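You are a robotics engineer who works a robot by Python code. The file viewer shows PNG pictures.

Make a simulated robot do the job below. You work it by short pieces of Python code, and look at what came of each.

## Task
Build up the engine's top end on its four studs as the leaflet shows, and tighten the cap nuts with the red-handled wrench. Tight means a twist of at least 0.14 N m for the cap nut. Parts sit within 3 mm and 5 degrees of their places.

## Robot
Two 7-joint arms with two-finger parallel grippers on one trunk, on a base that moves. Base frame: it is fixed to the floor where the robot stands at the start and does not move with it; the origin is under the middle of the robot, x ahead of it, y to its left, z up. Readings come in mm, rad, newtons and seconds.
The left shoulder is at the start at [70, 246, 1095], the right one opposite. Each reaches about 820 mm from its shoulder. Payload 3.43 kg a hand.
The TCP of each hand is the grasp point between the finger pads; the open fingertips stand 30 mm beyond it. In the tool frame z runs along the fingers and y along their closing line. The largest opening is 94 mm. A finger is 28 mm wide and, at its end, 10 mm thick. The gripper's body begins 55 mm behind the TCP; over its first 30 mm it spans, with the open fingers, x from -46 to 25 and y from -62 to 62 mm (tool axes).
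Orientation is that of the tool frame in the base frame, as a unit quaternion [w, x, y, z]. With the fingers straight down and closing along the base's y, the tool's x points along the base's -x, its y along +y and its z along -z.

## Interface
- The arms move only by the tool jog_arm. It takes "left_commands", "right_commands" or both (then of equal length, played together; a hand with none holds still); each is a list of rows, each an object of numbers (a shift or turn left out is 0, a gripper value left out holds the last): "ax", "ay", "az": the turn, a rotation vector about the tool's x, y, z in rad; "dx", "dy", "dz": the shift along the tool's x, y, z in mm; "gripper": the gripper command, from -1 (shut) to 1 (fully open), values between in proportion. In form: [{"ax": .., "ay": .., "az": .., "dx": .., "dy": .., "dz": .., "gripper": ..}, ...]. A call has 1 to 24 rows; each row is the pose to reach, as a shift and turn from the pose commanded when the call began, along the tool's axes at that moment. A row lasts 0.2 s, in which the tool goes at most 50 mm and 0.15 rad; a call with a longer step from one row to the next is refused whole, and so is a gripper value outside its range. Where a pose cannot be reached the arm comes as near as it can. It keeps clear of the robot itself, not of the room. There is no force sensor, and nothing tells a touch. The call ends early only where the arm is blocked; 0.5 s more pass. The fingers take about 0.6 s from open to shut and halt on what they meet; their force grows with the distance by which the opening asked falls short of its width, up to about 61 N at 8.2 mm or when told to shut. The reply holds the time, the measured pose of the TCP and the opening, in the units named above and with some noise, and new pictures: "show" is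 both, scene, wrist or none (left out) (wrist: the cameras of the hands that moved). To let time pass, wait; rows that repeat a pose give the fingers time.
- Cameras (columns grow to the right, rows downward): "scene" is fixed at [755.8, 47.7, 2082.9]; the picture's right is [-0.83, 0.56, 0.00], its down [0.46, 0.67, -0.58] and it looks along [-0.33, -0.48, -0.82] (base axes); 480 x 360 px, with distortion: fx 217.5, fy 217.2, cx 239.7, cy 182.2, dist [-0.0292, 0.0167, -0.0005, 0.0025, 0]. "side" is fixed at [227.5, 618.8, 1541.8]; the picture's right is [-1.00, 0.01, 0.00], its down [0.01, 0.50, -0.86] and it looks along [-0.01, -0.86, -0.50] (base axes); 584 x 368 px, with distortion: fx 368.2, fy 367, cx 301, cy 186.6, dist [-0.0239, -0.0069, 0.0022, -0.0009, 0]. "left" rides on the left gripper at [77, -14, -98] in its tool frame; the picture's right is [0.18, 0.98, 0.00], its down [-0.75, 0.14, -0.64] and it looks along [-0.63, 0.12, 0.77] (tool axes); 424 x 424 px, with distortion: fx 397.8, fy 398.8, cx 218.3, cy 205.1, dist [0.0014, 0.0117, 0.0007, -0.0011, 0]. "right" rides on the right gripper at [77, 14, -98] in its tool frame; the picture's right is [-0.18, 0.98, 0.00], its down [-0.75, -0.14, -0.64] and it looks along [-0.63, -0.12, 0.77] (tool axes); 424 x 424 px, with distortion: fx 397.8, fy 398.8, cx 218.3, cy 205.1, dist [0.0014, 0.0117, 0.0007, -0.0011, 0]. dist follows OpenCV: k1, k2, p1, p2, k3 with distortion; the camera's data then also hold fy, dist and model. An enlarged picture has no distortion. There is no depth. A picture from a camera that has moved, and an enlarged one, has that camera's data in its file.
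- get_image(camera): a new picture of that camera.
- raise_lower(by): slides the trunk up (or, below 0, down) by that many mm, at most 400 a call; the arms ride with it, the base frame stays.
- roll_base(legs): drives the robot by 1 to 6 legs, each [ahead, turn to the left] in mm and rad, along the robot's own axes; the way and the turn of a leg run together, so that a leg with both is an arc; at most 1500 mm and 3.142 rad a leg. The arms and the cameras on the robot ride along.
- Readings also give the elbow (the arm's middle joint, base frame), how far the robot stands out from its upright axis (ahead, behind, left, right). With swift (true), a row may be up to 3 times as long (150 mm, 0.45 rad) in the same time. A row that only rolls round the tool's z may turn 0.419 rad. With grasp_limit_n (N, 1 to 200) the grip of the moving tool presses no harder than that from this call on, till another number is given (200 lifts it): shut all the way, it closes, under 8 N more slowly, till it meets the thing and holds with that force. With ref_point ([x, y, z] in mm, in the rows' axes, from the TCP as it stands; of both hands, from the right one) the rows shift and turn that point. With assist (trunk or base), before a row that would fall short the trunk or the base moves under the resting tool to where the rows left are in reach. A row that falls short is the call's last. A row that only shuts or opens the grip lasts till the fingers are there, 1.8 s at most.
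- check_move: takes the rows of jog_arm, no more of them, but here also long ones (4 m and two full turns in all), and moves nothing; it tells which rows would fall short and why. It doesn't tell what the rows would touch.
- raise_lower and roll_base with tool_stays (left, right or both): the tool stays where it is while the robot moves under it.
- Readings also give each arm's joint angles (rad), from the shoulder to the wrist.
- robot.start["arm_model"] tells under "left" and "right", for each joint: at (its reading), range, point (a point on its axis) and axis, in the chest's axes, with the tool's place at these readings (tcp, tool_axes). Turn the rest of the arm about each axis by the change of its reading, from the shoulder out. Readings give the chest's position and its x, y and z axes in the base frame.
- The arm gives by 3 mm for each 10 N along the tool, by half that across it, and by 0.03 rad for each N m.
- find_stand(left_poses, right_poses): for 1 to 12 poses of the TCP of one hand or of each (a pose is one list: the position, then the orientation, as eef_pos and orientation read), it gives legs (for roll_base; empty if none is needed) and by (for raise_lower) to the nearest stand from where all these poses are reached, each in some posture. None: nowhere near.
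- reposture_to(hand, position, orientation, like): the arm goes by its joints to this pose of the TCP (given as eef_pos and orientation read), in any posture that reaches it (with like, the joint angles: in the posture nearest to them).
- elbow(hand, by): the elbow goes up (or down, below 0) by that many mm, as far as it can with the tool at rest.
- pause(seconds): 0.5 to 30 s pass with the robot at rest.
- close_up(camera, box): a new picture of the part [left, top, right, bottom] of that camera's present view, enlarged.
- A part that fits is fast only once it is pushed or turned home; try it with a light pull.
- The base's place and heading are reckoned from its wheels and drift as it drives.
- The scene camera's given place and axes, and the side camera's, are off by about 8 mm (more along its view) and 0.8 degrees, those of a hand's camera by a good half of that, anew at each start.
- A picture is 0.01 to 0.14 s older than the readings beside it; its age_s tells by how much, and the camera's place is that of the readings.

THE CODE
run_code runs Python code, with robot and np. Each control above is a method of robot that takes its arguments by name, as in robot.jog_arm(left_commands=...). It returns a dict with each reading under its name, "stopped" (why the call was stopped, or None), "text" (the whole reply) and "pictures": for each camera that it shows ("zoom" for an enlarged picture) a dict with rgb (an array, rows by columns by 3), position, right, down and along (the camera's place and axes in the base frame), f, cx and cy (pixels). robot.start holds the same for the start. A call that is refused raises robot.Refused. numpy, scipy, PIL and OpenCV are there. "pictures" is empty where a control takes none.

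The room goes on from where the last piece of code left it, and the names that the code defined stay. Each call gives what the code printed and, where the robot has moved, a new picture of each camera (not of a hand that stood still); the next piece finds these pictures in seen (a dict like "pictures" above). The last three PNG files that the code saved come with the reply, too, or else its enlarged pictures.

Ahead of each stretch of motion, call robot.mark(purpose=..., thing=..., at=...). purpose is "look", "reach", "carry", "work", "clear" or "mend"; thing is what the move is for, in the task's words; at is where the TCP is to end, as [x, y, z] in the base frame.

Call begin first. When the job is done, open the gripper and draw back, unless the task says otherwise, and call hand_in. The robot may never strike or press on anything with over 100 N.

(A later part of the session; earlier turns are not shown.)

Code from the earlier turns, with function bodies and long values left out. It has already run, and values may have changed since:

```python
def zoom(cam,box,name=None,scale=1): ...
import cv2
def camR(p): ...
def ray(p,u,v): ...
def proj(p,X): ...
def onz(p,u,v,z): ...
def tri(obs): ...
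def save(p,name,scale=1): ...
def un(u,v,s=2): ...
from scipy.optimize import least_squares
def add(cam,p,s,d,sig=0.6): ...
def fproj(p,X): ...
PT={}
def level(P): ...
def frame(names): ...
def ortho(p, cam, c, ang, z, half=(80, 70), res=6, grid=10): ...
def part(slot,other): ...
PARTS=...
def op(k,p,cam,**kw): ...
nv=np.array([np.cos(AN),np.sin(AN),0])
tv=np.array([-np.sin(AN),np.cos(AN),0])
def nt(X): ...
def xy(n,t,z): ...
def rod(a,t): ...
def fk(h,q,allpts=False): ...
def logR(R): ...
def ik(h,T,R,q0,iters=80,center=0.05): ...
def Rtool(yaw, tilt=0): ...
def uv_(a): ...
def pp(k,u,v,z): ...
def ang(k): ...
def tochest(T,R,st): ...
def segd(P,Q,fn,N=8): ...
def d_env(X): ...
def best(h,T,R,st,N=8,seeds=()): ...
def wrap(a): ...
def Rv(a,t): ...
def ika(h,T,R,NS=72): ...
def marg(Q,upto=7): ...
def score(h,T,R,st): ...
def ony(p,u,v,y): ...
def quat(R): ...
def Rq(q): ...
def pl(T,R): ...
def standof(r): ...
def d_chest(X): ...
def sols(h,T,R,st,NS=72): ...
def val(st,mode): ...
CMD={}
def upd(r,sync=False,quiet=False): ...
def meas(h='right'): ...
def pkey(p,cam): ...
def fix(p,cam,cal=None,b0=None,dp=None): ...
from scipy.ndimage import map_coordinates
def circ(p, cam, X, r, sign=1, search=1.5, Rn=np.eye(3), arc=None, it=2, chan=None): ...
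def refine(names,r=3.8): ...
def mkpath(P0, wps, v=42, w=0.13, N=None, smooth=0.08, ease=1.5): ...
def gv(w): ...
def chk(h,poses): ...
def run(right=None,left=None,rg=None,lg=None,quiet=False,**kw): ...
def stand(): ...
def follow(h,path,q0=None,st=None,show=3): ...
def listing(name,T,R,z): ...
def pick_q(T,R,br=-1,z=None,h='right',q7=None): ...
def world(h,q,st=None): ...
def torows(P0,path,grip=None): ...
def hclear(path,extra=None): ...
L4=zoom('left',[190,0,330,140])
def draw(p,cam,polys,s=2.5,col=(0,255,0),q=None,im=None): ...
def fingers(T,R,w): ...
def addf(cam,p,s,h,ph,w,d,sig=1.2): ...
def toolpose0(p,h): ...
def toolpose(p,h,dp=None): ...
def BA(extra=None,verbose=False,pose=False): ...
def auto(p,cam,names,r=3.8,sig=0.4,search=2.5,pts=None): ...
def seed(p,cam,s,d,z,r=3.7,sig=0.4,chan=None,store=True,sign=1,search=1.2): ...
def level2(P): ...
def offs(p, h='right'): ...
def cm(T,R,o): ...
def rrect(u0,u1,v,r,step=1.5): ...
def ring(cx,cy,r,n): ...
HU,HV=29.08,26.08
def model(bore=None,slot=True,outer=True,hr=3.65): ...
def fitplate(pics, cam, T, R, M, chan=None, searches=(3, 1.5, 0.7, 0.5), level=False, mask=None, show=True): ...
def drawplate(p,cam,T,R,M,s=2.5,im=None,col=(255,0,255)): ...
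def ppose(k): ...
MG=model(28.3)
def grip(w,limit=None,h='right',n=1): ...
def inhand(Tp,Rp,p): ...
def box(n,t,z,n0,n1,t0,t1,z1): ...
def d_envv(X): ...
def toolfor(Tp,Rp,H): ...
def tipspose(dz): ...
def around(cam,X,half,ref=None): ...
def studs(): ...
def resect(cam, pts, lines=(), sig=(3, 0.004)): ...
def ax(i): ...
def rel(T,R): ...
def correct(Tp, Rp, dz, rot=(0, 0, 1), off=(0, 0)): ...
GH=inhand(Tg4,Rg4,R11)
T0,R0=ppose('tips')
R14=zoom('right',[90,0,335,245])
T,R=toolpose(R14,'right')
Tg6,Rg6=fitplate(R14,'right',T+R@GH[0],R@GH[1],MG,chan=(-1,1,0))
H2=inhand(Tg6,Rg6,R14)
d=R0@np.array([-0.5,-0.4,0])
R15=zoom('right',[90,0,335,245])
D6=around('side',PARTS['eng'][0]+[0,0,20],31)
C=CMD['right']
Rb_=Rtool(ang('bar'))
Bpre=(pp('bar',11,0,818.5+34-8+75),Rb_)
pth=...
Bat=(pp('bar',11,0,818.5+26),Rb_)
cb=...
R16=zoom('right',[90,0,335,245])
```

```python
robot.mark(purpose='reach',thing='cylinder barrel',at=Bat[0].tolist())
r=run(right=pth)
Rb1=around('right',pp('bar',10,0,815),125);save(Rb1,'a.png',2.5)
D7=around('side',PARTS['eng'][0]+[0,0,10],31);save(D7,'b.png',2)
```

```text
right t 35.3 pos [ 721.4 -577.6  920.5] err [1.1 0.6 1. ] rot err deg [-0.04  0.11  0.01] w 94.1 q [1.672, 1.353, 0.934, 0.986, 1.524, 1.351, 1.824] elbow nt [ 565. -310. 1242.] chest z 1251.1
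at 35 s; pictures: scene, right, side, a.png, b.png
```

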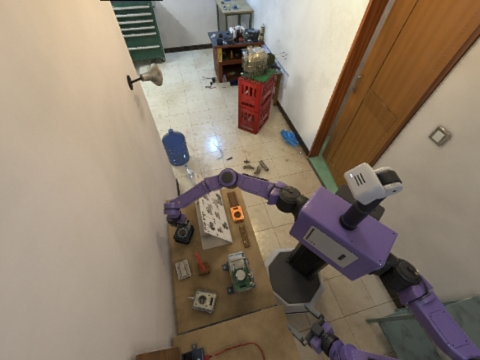

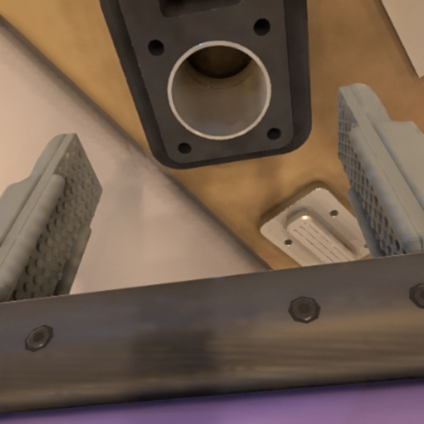

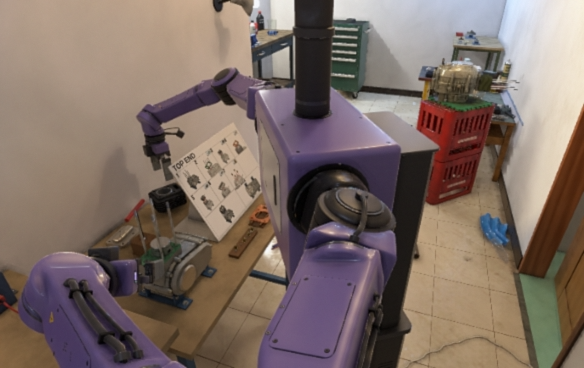

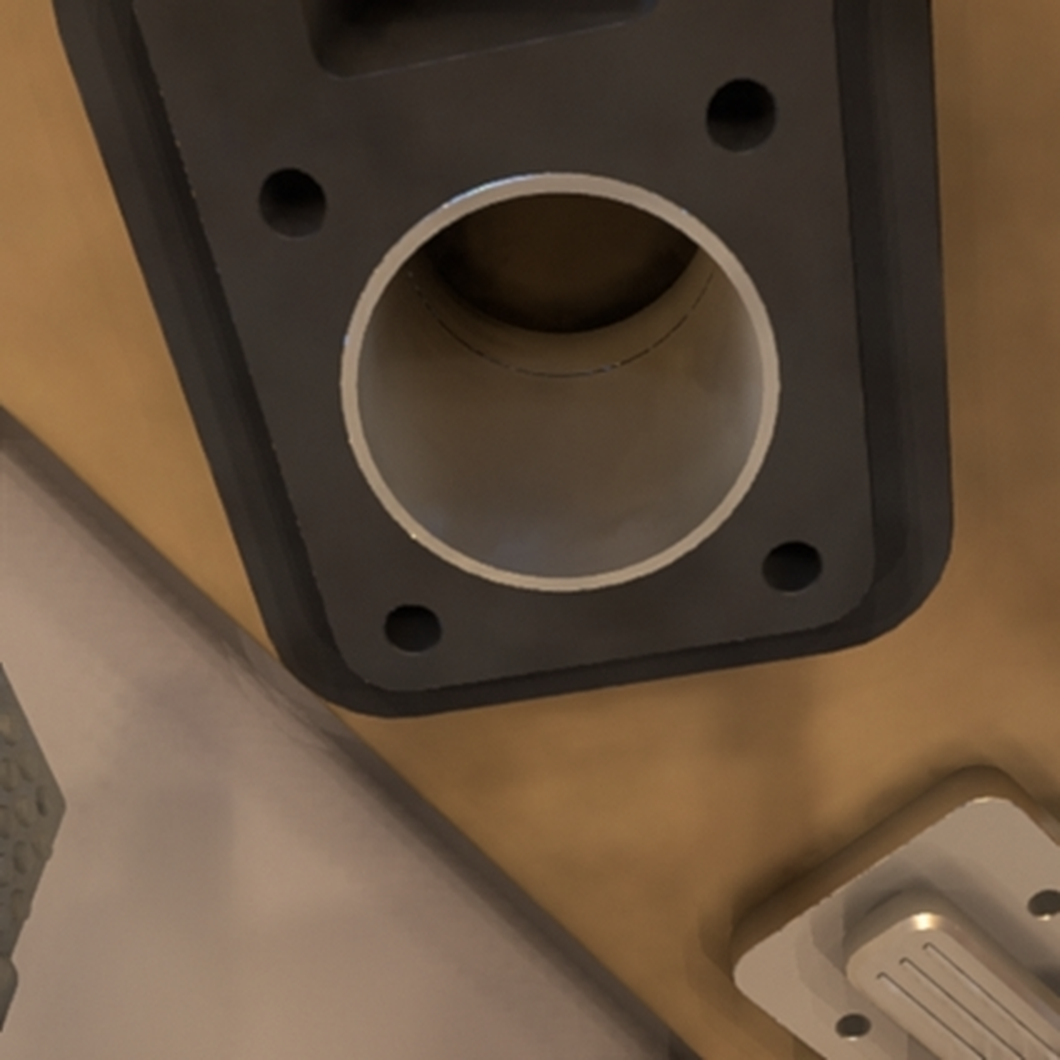

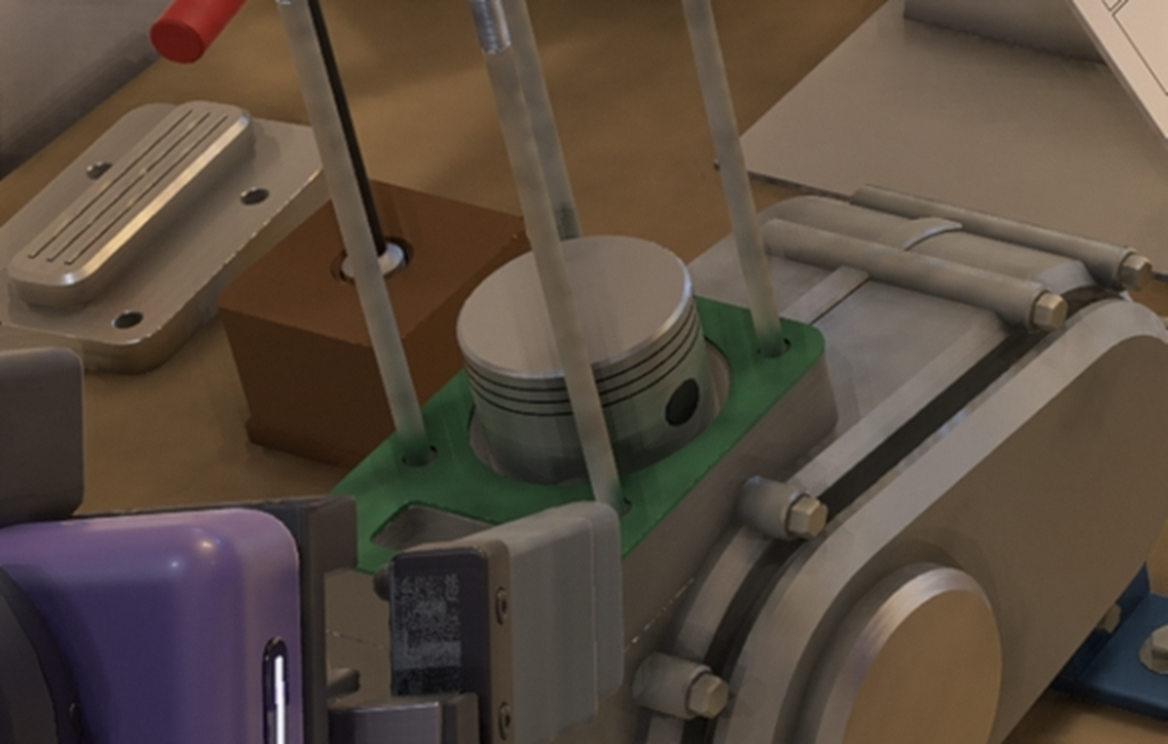

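```python
def pnp(p,cam,s,d,T,R):
    # d: {(su,sv):(u,v)} rough hole centres
    q=fix(p,cam);P=np.array([[a*HU,b*HV,0] for a,b in d]);uv=np.array([un(*x,s) for x in d.values()])
    f=least_squares(lambda x:np.r_[(fproj(q,T+x[:3]+P@(cv2.Rodrigues(x[3:].copy())[0]@R).T)-uv).ravel(),x[3:5]*300],np.zeros(6),x_scale='jac')
    return T+f.x[:3],cv2.Rodrigues(f.x[3:].copy())[0]@R
Tb,Rb=ppose('bar')
print({(a,b):((fproj(fix(Rb1,'right'),Tb+Rb@[a*HU,b*HV,0])[0]+.5)*2.5).round() for a in(1,-1) for b in(1,-1)})
Tb1,Rb1_=pnp(Rb1,'right',2.5,{(1,1):(293,203),(1,-1):(741,115),(-1,1):(413,628),(-1,-1):(792,566)},Tb,Rb)
MB=model(None,slot=False,outer=False,hr=3.8)+[('bore',)+ring(0,0,25.2,120),('rim',)+ring(0,0,27.3,120)]
Tb1,Rb1_=fitplate(Rb1,'right',Tb1,Rb1_,MB,searches=(0.9,0.6,0.4));print(Tb,Tb1-Tb)
im=drawplate(Rb1,'right',Tb1,Rb1_,MB+model(None)[4:])
for dz in (-70,-82): im=drawplate(Rb1,'right',Tb1+Rb1_[:,2]*dz,Rb1_,[('b',)+ring(0,0,25.2,120)],im=im,col=(0,255,0))
FIN=[('fin',)+rrect(-49.3,73.3,47.2,14)]
im=drawplate(Rb1,'right',Tb1+Rb1_[:,2]*-10,Rb1_,FIN,im=im,col=(0,255,255))
save(im,'a.png')
def bright(p,g=0.5):
    q=dict(p);q['rgb']=(255*(p['rgb']/255.)**g).astype(np.uint8);return q
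Lb=around('left',Tb-[0,0,40],36);Db=around('side',Tb-[0,0,35],22)
resect('left',[(L4,PT['t1'],*un(290,866,2.5),.7)]) if False else None
for nm,p,c,s in (('b.png',Lb,'left',2.5),('c.png',Db,'side',2)):
    p=bright(p);im=drawplate(p,c,Tb,Rb,model(27.3),s=s)
    im=drawplate(p,c,Tb-[0,0,10],Rb,FIN,s=s,im=im,col=(0,255,255))
    im=drawplate(p,c,Tb-[0,0,82],Rb,[('b',)+ring(0,0,27.3,120)],s=s,im=im,col=(0,255,0));save(im,nm)
```

```text
{(1, 1): array([276., 191.]), (1, -1): array([724., 104.]), (-1, 1): array([398., 618.]), (-1, -1): array([777., 556.])}
fit n [384] med px 0.14 grow [ 0.09  0.1   0.07  0.13  0.05 -0.04] T [ 728.41 -568.59  819.67] yaw -138.24 tilt [-0.06 -0.06]
[ 728.47  -570.834  818.477] [-0.06   2.244  1.196]
at 35 s; pictures: a.png, b.png, c.png
```

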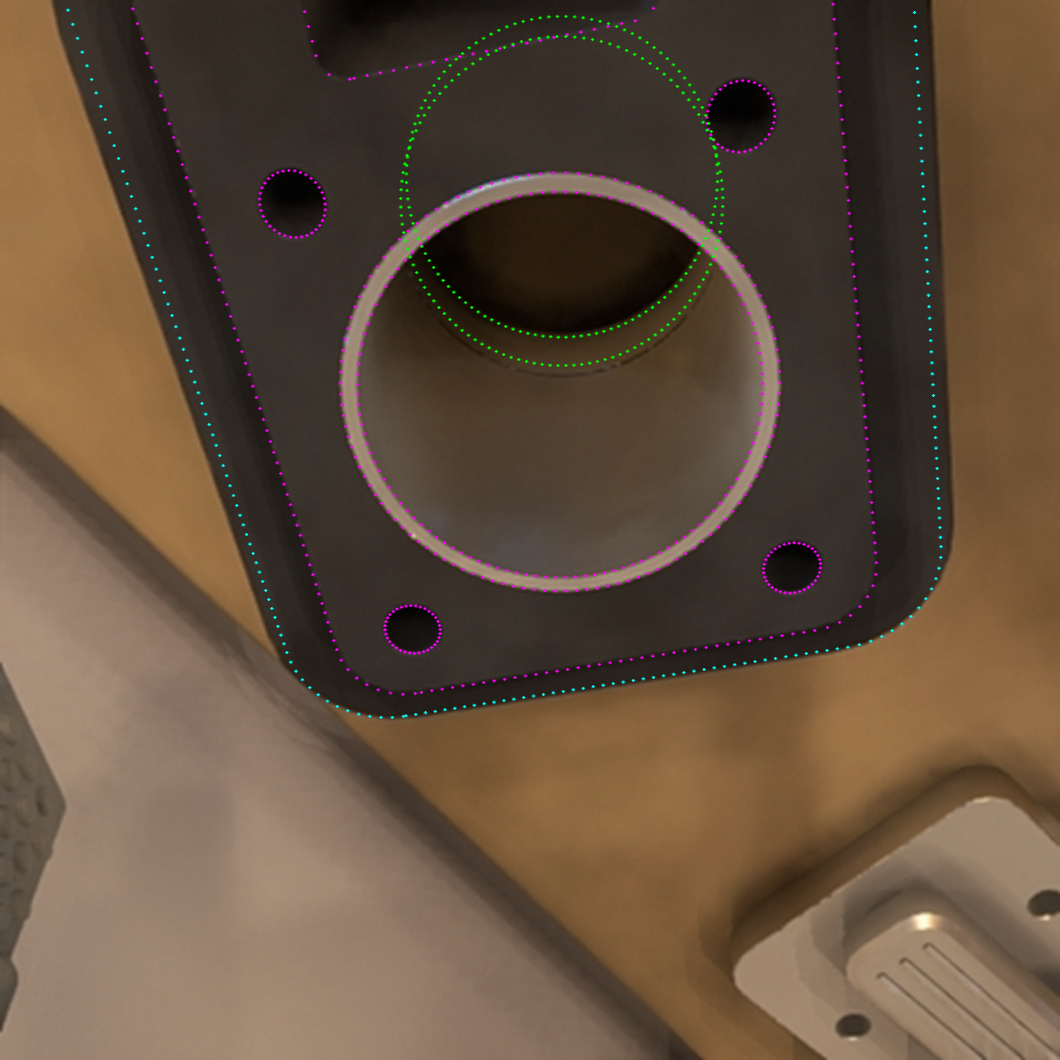

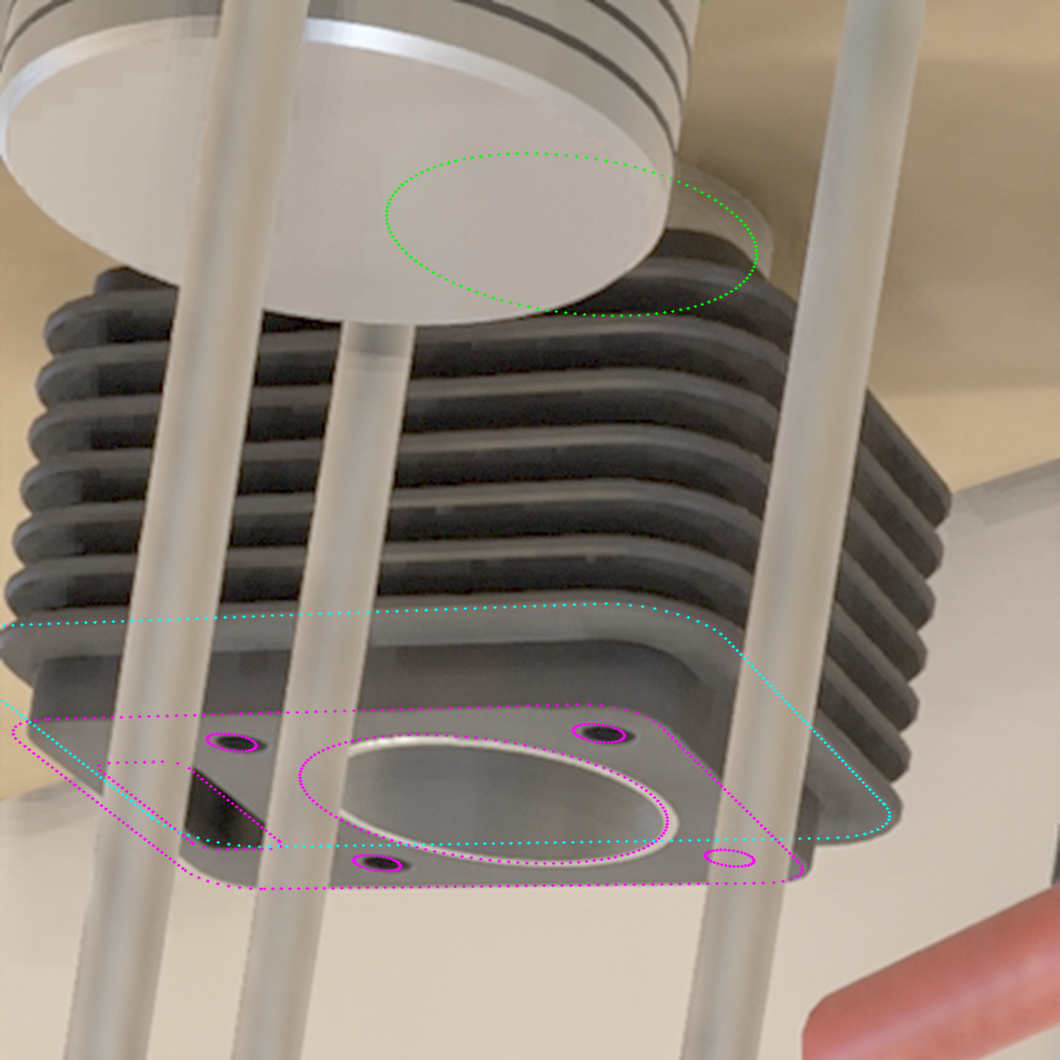

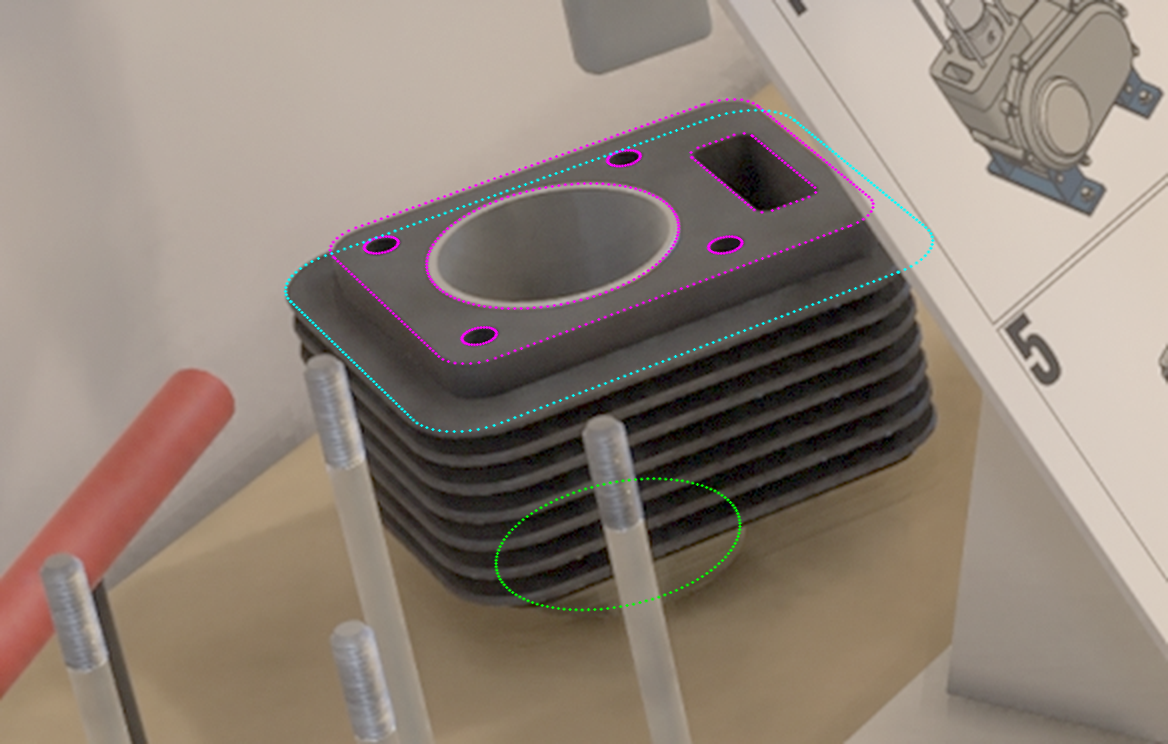

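```python
def yawof(R): return np.degrees(np.arctan2(R[1,0],R[0,0]))
def goto_rel(p,Tt,Rt):
    # command for a target given in the same frame as picture p's stated pose
    T,R=toolpose(p,'right');dR=Rt@R.T
    return CMD['right'][0]+(Tt-T),dR@CMD['right'][1]
Bat=goto_rel(Rb1,Tb1+Rb1_@[11,0,26],Rtool(yawof(Rb1_)))
print(Bat[0],np.degrees(logR(Bat[1]@CMD['right'][1].T)))
r=run(right=mkpath(CMD['right'],[Bat],v=20))
Rb2=around('right',Tb1+Rb1_@[0,0,0],135)
def refit(p,H,M,**kw):
    T,R=toolpose(p,'right');return fitplate(p,'right',T+R@H[0],R@H[1],M,**kw)
T,R=toolpose(Rb2,'right');H0=(np.array([-11,0,26.]),Rtool(0).T)
Tb2,Rb2_=refit(Rb2,H0,MB,searches=(2.5,1.2,0.6,0.4))
print('TCP in part',Rb2_.T@(T-Tb2),np.degrees(logR(Rb2_.T@R@Rtool(0).T)))
save(drawplate(Rb2,'right',Tb2,Rb2_,MB+model(None)[4:]),'a.png')
```

```text
[ 718.703 -577.511  844.032] [ 0.055 -0.033  0.178]
right t 36.8 pos [ 719.3 -581.1  846.7] err [ 0.6 -3.6  2.7] rot err deg [-0.1   0.14 -0.17] w 94.1 q [1.363, 1.197, 0.963, 0.775, 1.838, 1.154, 1.758] elbow nt [ 584. -277. 1208.] chest z 1251.1
fit n [299] med px 0.27 grow [-1.07 -1.41 -0.47 -0.51  0.85 -1.24] T [ 726.21 -571.4   821.26] yaw -138.66 tilt [-0.42  3.43]
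TCP in part [13.803  2.963 23.653] [-2.878  1.88   0.225]
at 37 s; pictures: scene, right, side, a.png
```

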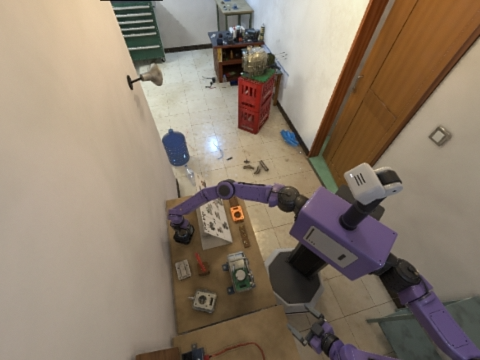

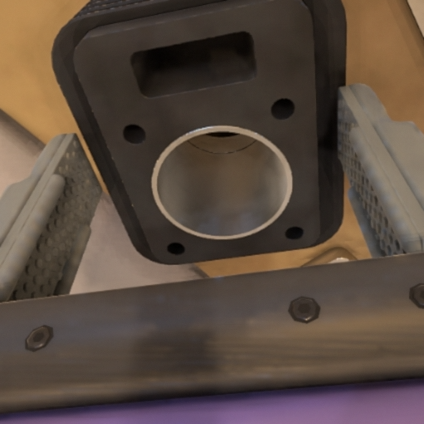

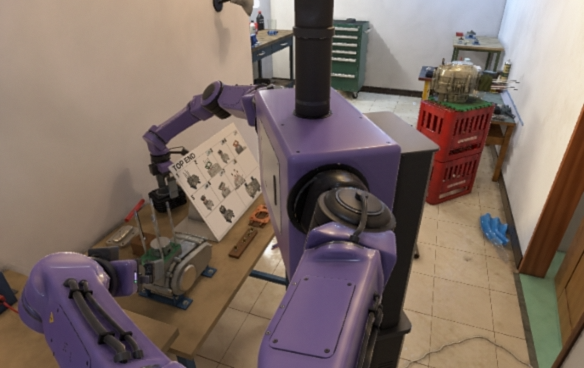

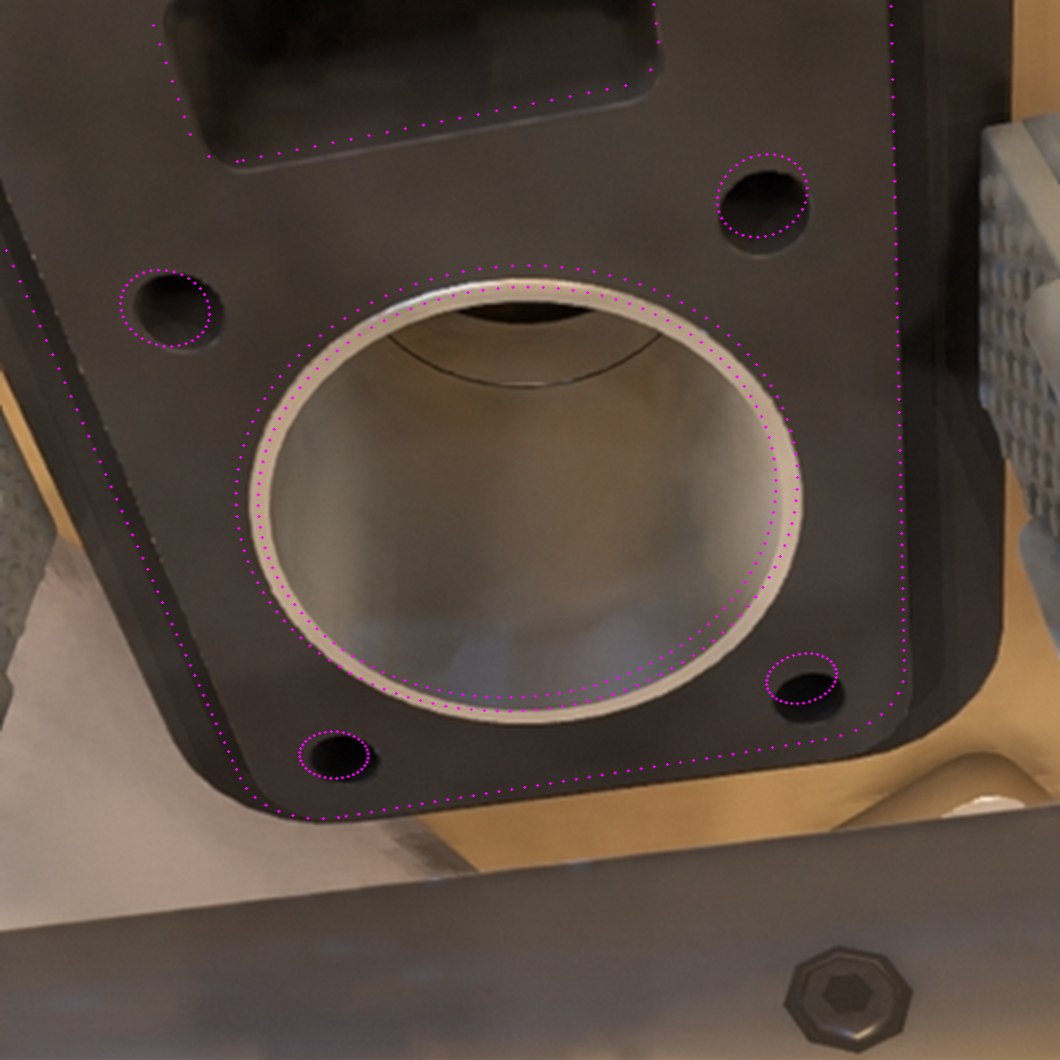

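```python
Tb2,Rb2_=pnp(Rb2,'right',2.5,{(1,1):(178,312),(1,-1):(764,212),(-1,1):(344,758),(-1,-1):(810,697)},Tb1,Rb1_)
Tb2,Rb2_=fitplate(Rb2,'right',Tb2,Rb2_,MB,searches=(0.8,0.6,0.4))
print('TCP in part',Rb2_.T@(T-Tb2),np.degrees(logR(Rb2_.T@R@Rtool(0).T)),'stated',T)
save(drawplate(Rb2,'right',Tb2,Rb2_,MB+model(None)[4:]),'a.png')
Db=bright(around('side',Tb-[0,0,0],22));save(Db,'b.png',2)
```

```text
fit n [384] med px 0.24 grow [ 0.09  0.05  0.09  0.01  0.04 -0.08] T [ 727.66 -569.75  820.38] yaw -138.2 tilt [-0.14 -0.12]
TCP in part [15.107  1.949 25.158] [-0.031 -0.258 -0.192] stated [ 717.638 -581.318  845.487]
at 37 s; pictures: a.png, b.png
```

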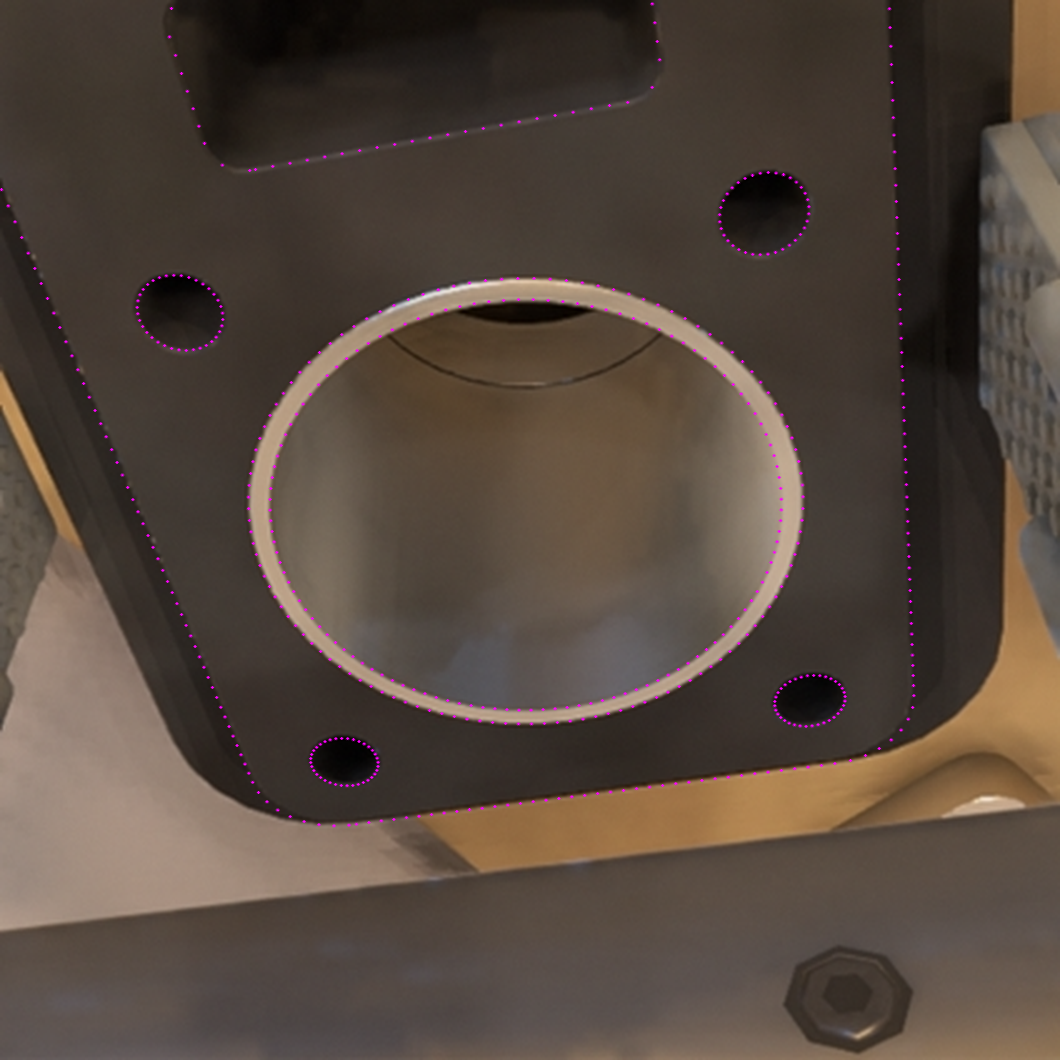

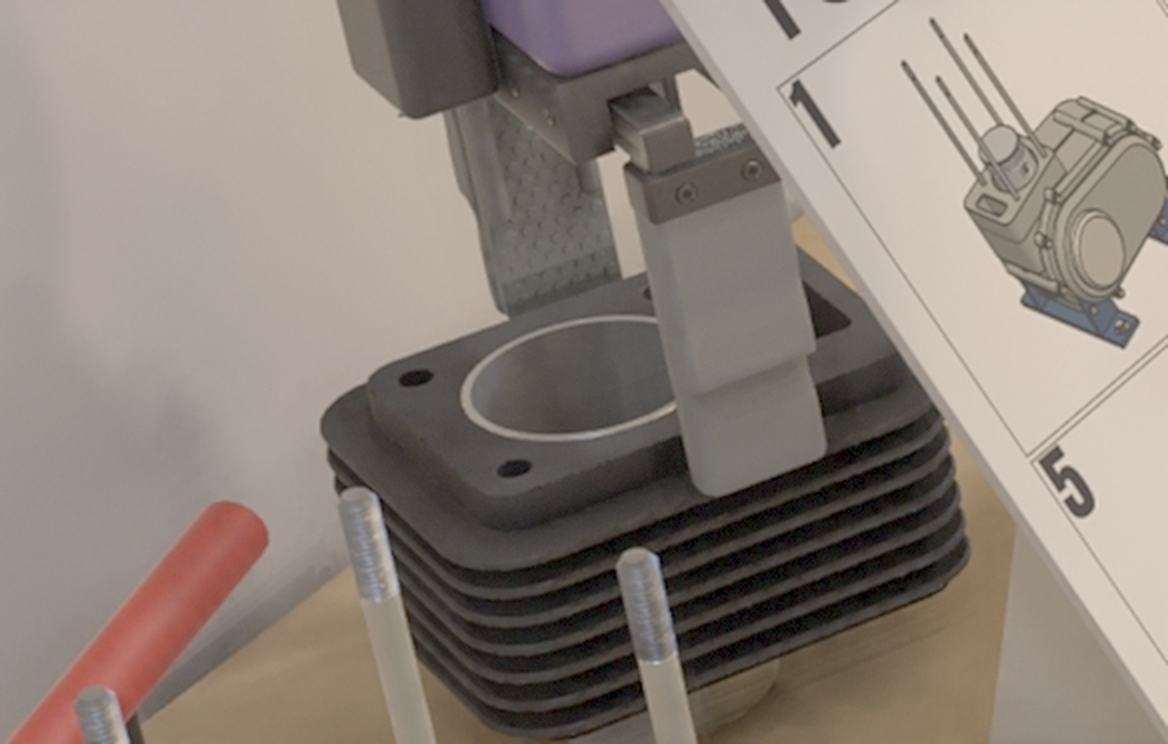

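```python
C=CMD['right'];d=Rb2_@np.array([-3,-2,0.7])
r=run(right=[(C[0]+d,C[1])])
Rb3=around('right',Tb1,135);T,R=toolpose(Rb3,'right')
H0=inhand(Tb2,Rb2_,Rb2)
def search_fit(p,H,M,span=4,**kw):
    # coarse search in the picture plane, then the edge fit
    T,R=toolpose(p,'right');Tp,Rp=T+R@H[0],R@H[1];q=fix(p,'right')
    g=cv2.GaussianBlur(np.sqrt(p['rgb'].astype(np.float32)),(0,0),1.2);gx=cv2.Sobel(g,cv2.CV_32F,1,0);gy=cv2.Sobel(g,cv2.CV_32F,0,1);mag=np.sqrt(np.sqrt((gx**2+gy**2).sum(2)))
    P=np.vstack([m[1] for m in M]);P3=np.c_[P,np.zeros(len(P))]@Rp.T;best=(-1,None)
    for dz in (-2,-1,0,1,2):
      for a in np.arange(-span,span+.01,0.4):
        for b in np.arange(-span,span+.01,0.4):
            t=Tp+Rp@np.array([a,b,dz]);uv=fproj(q,t+P3);sc=map_coordinates(mag,[uv[:,1],uv[:,0]],order=1,mode='constant').mean()
            if sc>best[0]: best=(sc,t)
    return fitplate(p,'right',best[1],Rp,M,searches=(0.9,0.6,0.4),**kw)
Tb3,Rb3_=search_fit(Rb3,H0,MB)
print('TCP in part',Rb3_.T@(T-Tb3),np.degrees(logR(Rb3_.T@R@Rtool(0).T)),'stated',T)
```

```text
right t 37.6 pos [ 719.5 -576.7  845.1] err [-0.1 -2.7  0.4] rot err deg [-0.1   0.14 -0.17] w 94.1 q [1.372, 1.197, 0.96, 0.792, 1.826, 1.148, 1.777] elbow nt [ 586. -280. 1206.] chest z 1251.1
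fit n [384] med px 0.26 grow [ 0.06  0.07  0.04  0.07  0.07 -0.05] T [ 729.24 -568.76  821.09] yaw -138.22 tilt [-0.19 -0.24]
TCP in part [11.38  -0.416 24.926] [ 0.072 -0.329 -0.103] stated [ 720.398 -576.139  845.961]
at 38 s; pictures: scene, right, side, 144_zoom.png
```

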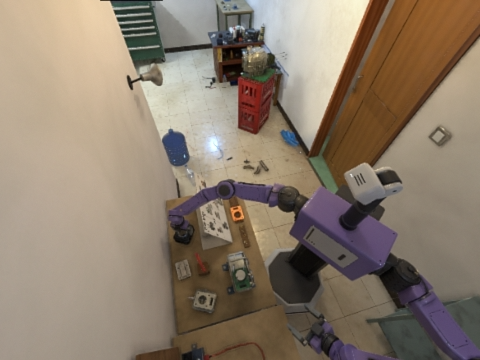

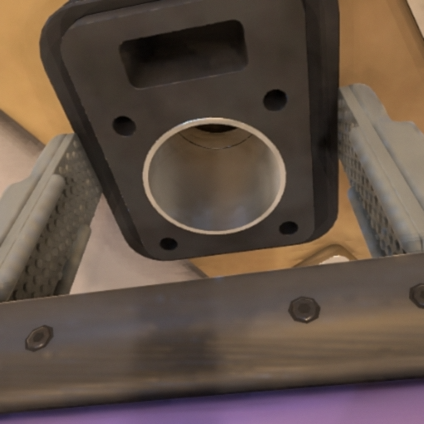

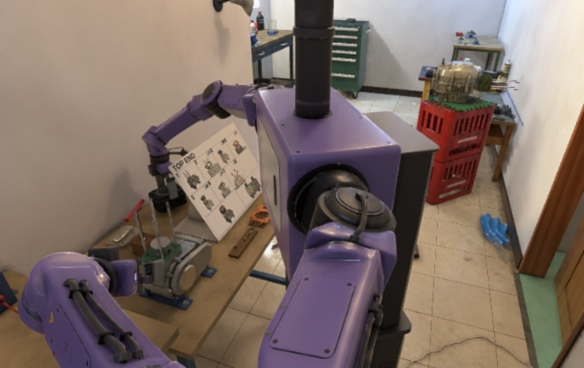

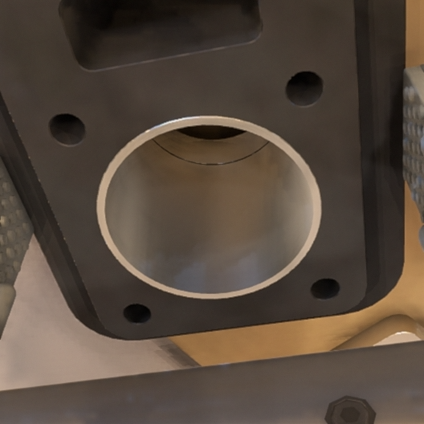

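```python
C=CMD['right'];c2=(C[0]+[0,0,1.2],C[1])
r=run(right=[c2,c2],rg=[None,-1],grasp_limit_n=200)
Rb4=around('right',Tb1,135);T,R=toolpose(Rb4,'right')
Tb4,Rb4_=search_fit(Rb4,inhand(Tb3,Rb3_,Rb3),MB)
print('TCP in part',Rb4_.T@(T-Tb4),np.degrees(logR(Rb4_.T@R@Rtool(0).T)),'stated',T)
BH=inhand(Tb4,Rb4_,Rb4)
bext=BH[0]+np.array([[u,v,z] for u in(-50,12,74) for v in(-49,0,49) for z in(-10,-62)]+[[27*np.cos(a),27*np.sin(a),-84] for a in np.arange(6)])@BH[1].T
Bhov=toolfor(*tipspose(66+20),BH)
C=CMD['right'];up=(C[0]+[0,0,130]-8*nv,C[1])
p1=mkpath(C,[up,(xy(850,-150,1085),Rtool(-105)),(xy(790,-50,1150),Rtool(-55))],v=36,w=0.13);print(len(p1),hclear(p1,bext))
p2=mkpath(p1[-1],[(xy(690,40,1175),Rtool(10)),(Bhov[0]+[0,0,22],Rtool(60)),Bhov],v=36,w=0.13);print(len(p2),hclear(p2,bext))
print(chk('right',p1[1::2]+p2[1::2]+[toolfor(*tipspose(-77),BH)]))
```

```text
right t 39.4 pos [ 719.4 -577.5  846.1] err [-0.2 -3.5  0.2] rot err deg [-0.03  0.29 -0.06] w 73.7 q [1.384, 1.206, 0.956, 0.806, 1.815, 1.154, 1.782] elbow nt [ 587. -277. 1213.] chest z 1250.4
fit n [384] med px 0.22 grow [ 0.04  0.06  0.12  0.18  0.03 -0.1 ] T [ 728.72 -568.59  820.09] yaw -138.12 tilt [-0.12 -0.2 ]
TCP in part [11.142  0.077 25.931] [-0.069 -0.367 -0.109] stated [ 720.422 -576.17   845.974]
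17 [ 13.  46.  51.  54.  57.  52.  46.  52.  59.  61.  62.  66.  74.  82.  92. 104. 109.]
19 [108.  96.  85.  75.  64.  55.  51.  46.  40.  36.  33.  31.  30.  28.  27.  25.  19.   7.   2.]
every row is in reach
at 39 s; pictures: scene, right, side, 148_zoom.png
```

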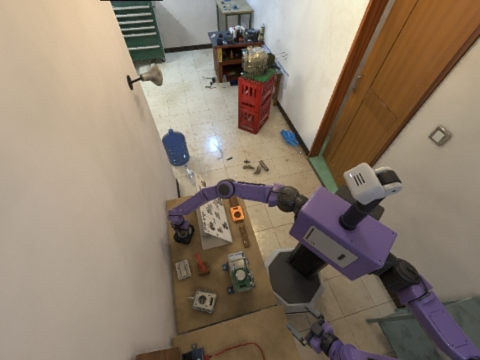

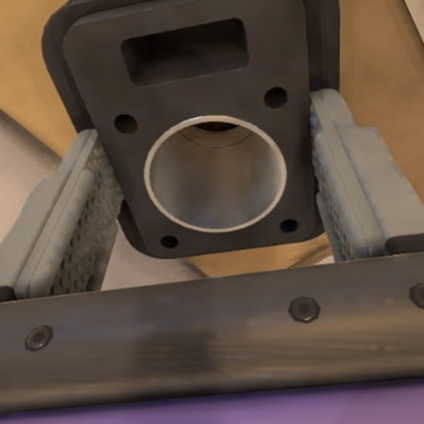

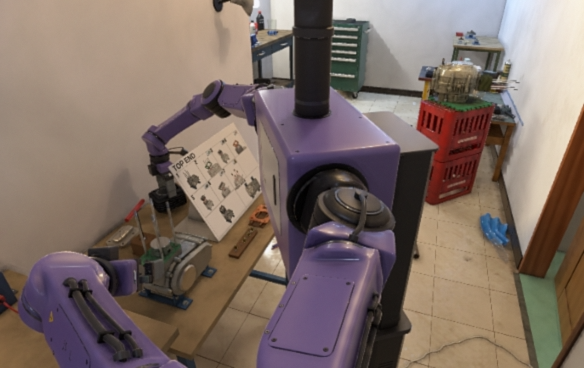

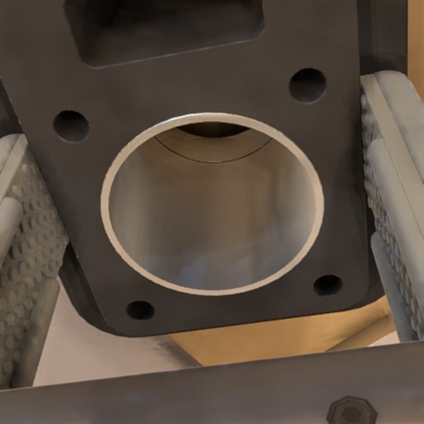

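```python
robot.mark(purpose='carry',thing='cylinder barrel',at=toolfor(*tipspose(-77),BH)[0].tolist())
C=CMD['right']
r=run(right=mkpath(C,[(C[0]+[0,0,30],C[1])],N=3))
Rb5=around('right',Tb1+[0,0,30],135);T,R=toolpose(Rb5,'right')
Tb5,Rb5_=search_fit(Rb5,BH,MB,span=2)
print('TCP in part',Rb5_.T@(T-Tb5),np.degrees(logR(Rb5_.T@R@Rtool(0).T)),'stated',T)
```

```text
right t 40.6 pos [ 718.6 -575.2  875.8] err [-1.  -1.2 -0.1] rot err deg [ 0.16  0.11 -0.06] w 73.7 q [1.525, 1.288, 0.929, 0.923, 1.684, 1.213, 1.829] elbow nt [ 580. -297. 1229.] chest z 1251.2
fit n [384] med px 0.25 grow [ 0.08  0.09  0.09  0.08  0.06 -0.06] T [ 729.04 -567.23  849.66] yaw -138.24 tilt [-0.19 -0.26]
TCP in part [11.253  0.09  26.098] [-0.099 -0.363 -0.158] stated [ 720.618 -574.91   875.691]
at 41 s; pictures: scene, right, side, 153_zoom.png
```

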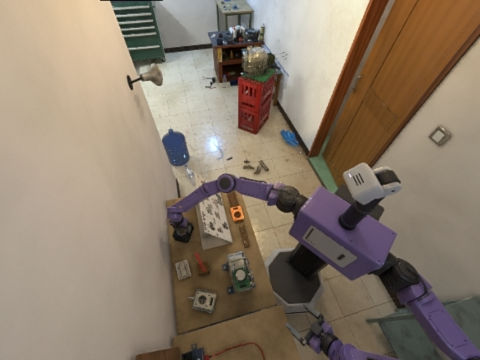

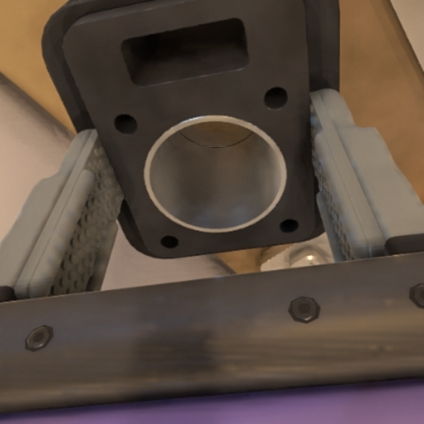

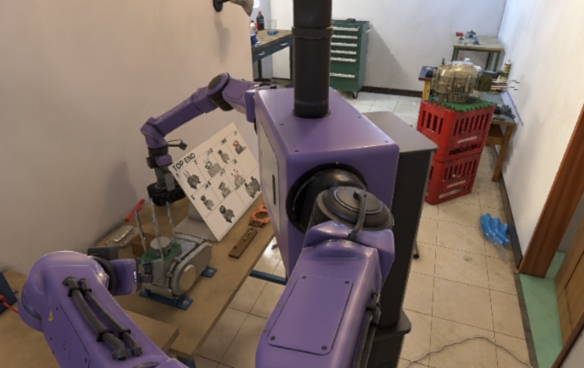

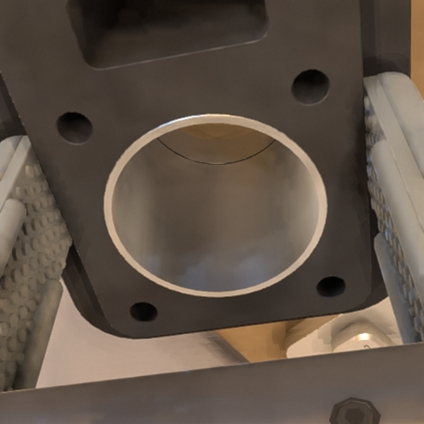

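```python
BH=inhand(Tb5,Rb5_,Rb5)
Bhov=toolfor(*tipspose(66+16),BH)
C=CMD['right'];up=(C[0]+[0,0,100]-8*nv,Rtool(-132))
p1=mkpath(C,[up,(xy(850,-150,1085),Rtool(-85)),(xy(770,-30,1160),Rtool(-20))],v=36,w=0.135);print(len(p1),hclear(p1,bext))
p2=mkpath(p1[-1],[(xy(675,50,1180),Rtool(35)),(Bhov[0]+[0,0,30],Rtool(66)),Bhov],v=30,w=0.135,ease=2);print(len(p2),hclear(p2,bext))
t=chk('right',p1[1::2]+p2[1::2]+[toolfor(*tipspose(-77),BH)]);print(t)
if t.startswith('every'):
    r=run(right=p1)
    if not r['stopped'] and r['right_width']>70: r=run(right=p2)
```

```text
19 [43. 50. 54. 58. 64. 54. 53. 51. 57. 62. 60. 61. 66. 73. 84. 96. 97. 85. 82.]
15 [78. 68. 58. 53. 52. 49. 42. 39. 38. 36. 33. 30. 19.  4.  0.]
every row is in reach
right t 45.7 pos [ 714.3 -292.4 1163.3] err [ 1.  -0.9  3.3] rot err deg [-0.11  0.02 -0.04] w 73.7 q [2.218, 1.267, 1.103, 1.731, 1.063, 2.091, 0.307] elbow nt [ 572. -297. 1306.] chest z 1250.3
right t 49.1 pos [ 596.2 -139.3 1140.2] err [1.8 0.5 0.9] rot err deg [0.01 0.16 0.03] w 73.7 q [2.21, 1.117, 1.141, 2.187, 1.285, 1.868, -0.569] elbow nt [ 585. -261. 1331.] chest z 1250.3
at 49 s; pictures: scene, right, side
```

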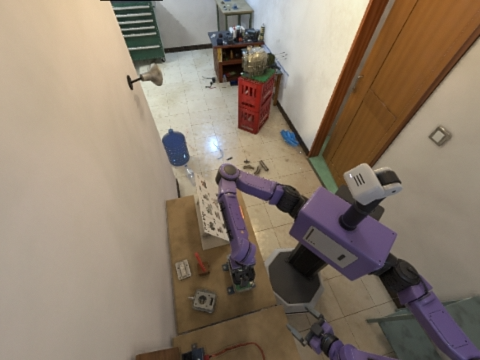

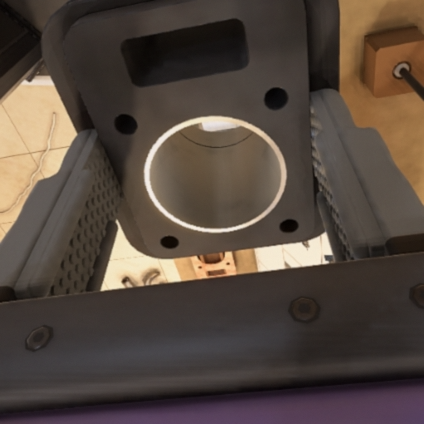

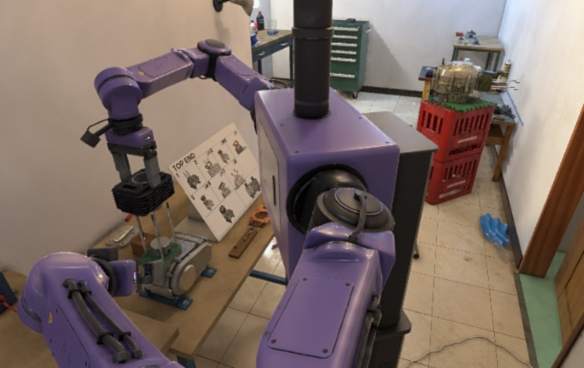

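```python
Rb6=around('right',pp('tips',0,0,1113),135);T,R=toolpose(Rb6,'right')
Tb6,Rb6_=search_fit(Rb6,BH,MB,span=2);BH=inhand(Tb6,Rb6_,Rb6);print(BH[0]);rel(Tb6,Rb6_)
Lc=around('left',pp('tips',10,0,1062),85);Dc=around('side',pp('tips',10,0,1075),31);Sc=around('scene',pp('tips',10,0,1060),30)
def showbar(p,c,s,Tb,Rb):
    p=bright(p,0.6);im=draw(p,c,studs(),s);im=drawplate(p,c,Tb,Rb,model(27.3),s=s,im=im)
    im=drawplate(p,c,Tb-Rb[:,2]*66,Rb,model(None,slot=False),s=s,im=im,col=(0,255,255))
    return drawplate(p,c,Tb-Rb[:,2]*84,Rb,[('b',)+ring(0,0,27.3,120)],s=s,im=im,col=(255,255,0))
save(showbar(Lc,'left',2.5,Tb6,Rb6_),'a.png');save(showbar(Dc,'side',2,Tb6,Rb6_),'b.png');save(showbar(Sc,'scene',2,Tb6,Rb6_),'c.png')
```

```text
fit n [384] med px 0.15 grow [ 0.19  0.21  0.22  0.19  0.07 -0.09] T [ 591.72 -148.79 1114.04] yaw 69.76 tilt [ 0.24 -0.18]
[-11.577   0.044  26.085]
part in stud frame u,v,z [ 1.85 -0.45 82.81] rot deg [ 0.29 -0.08 -0.17]
at 49 s; pictures: a.png, b.png, c.png
```

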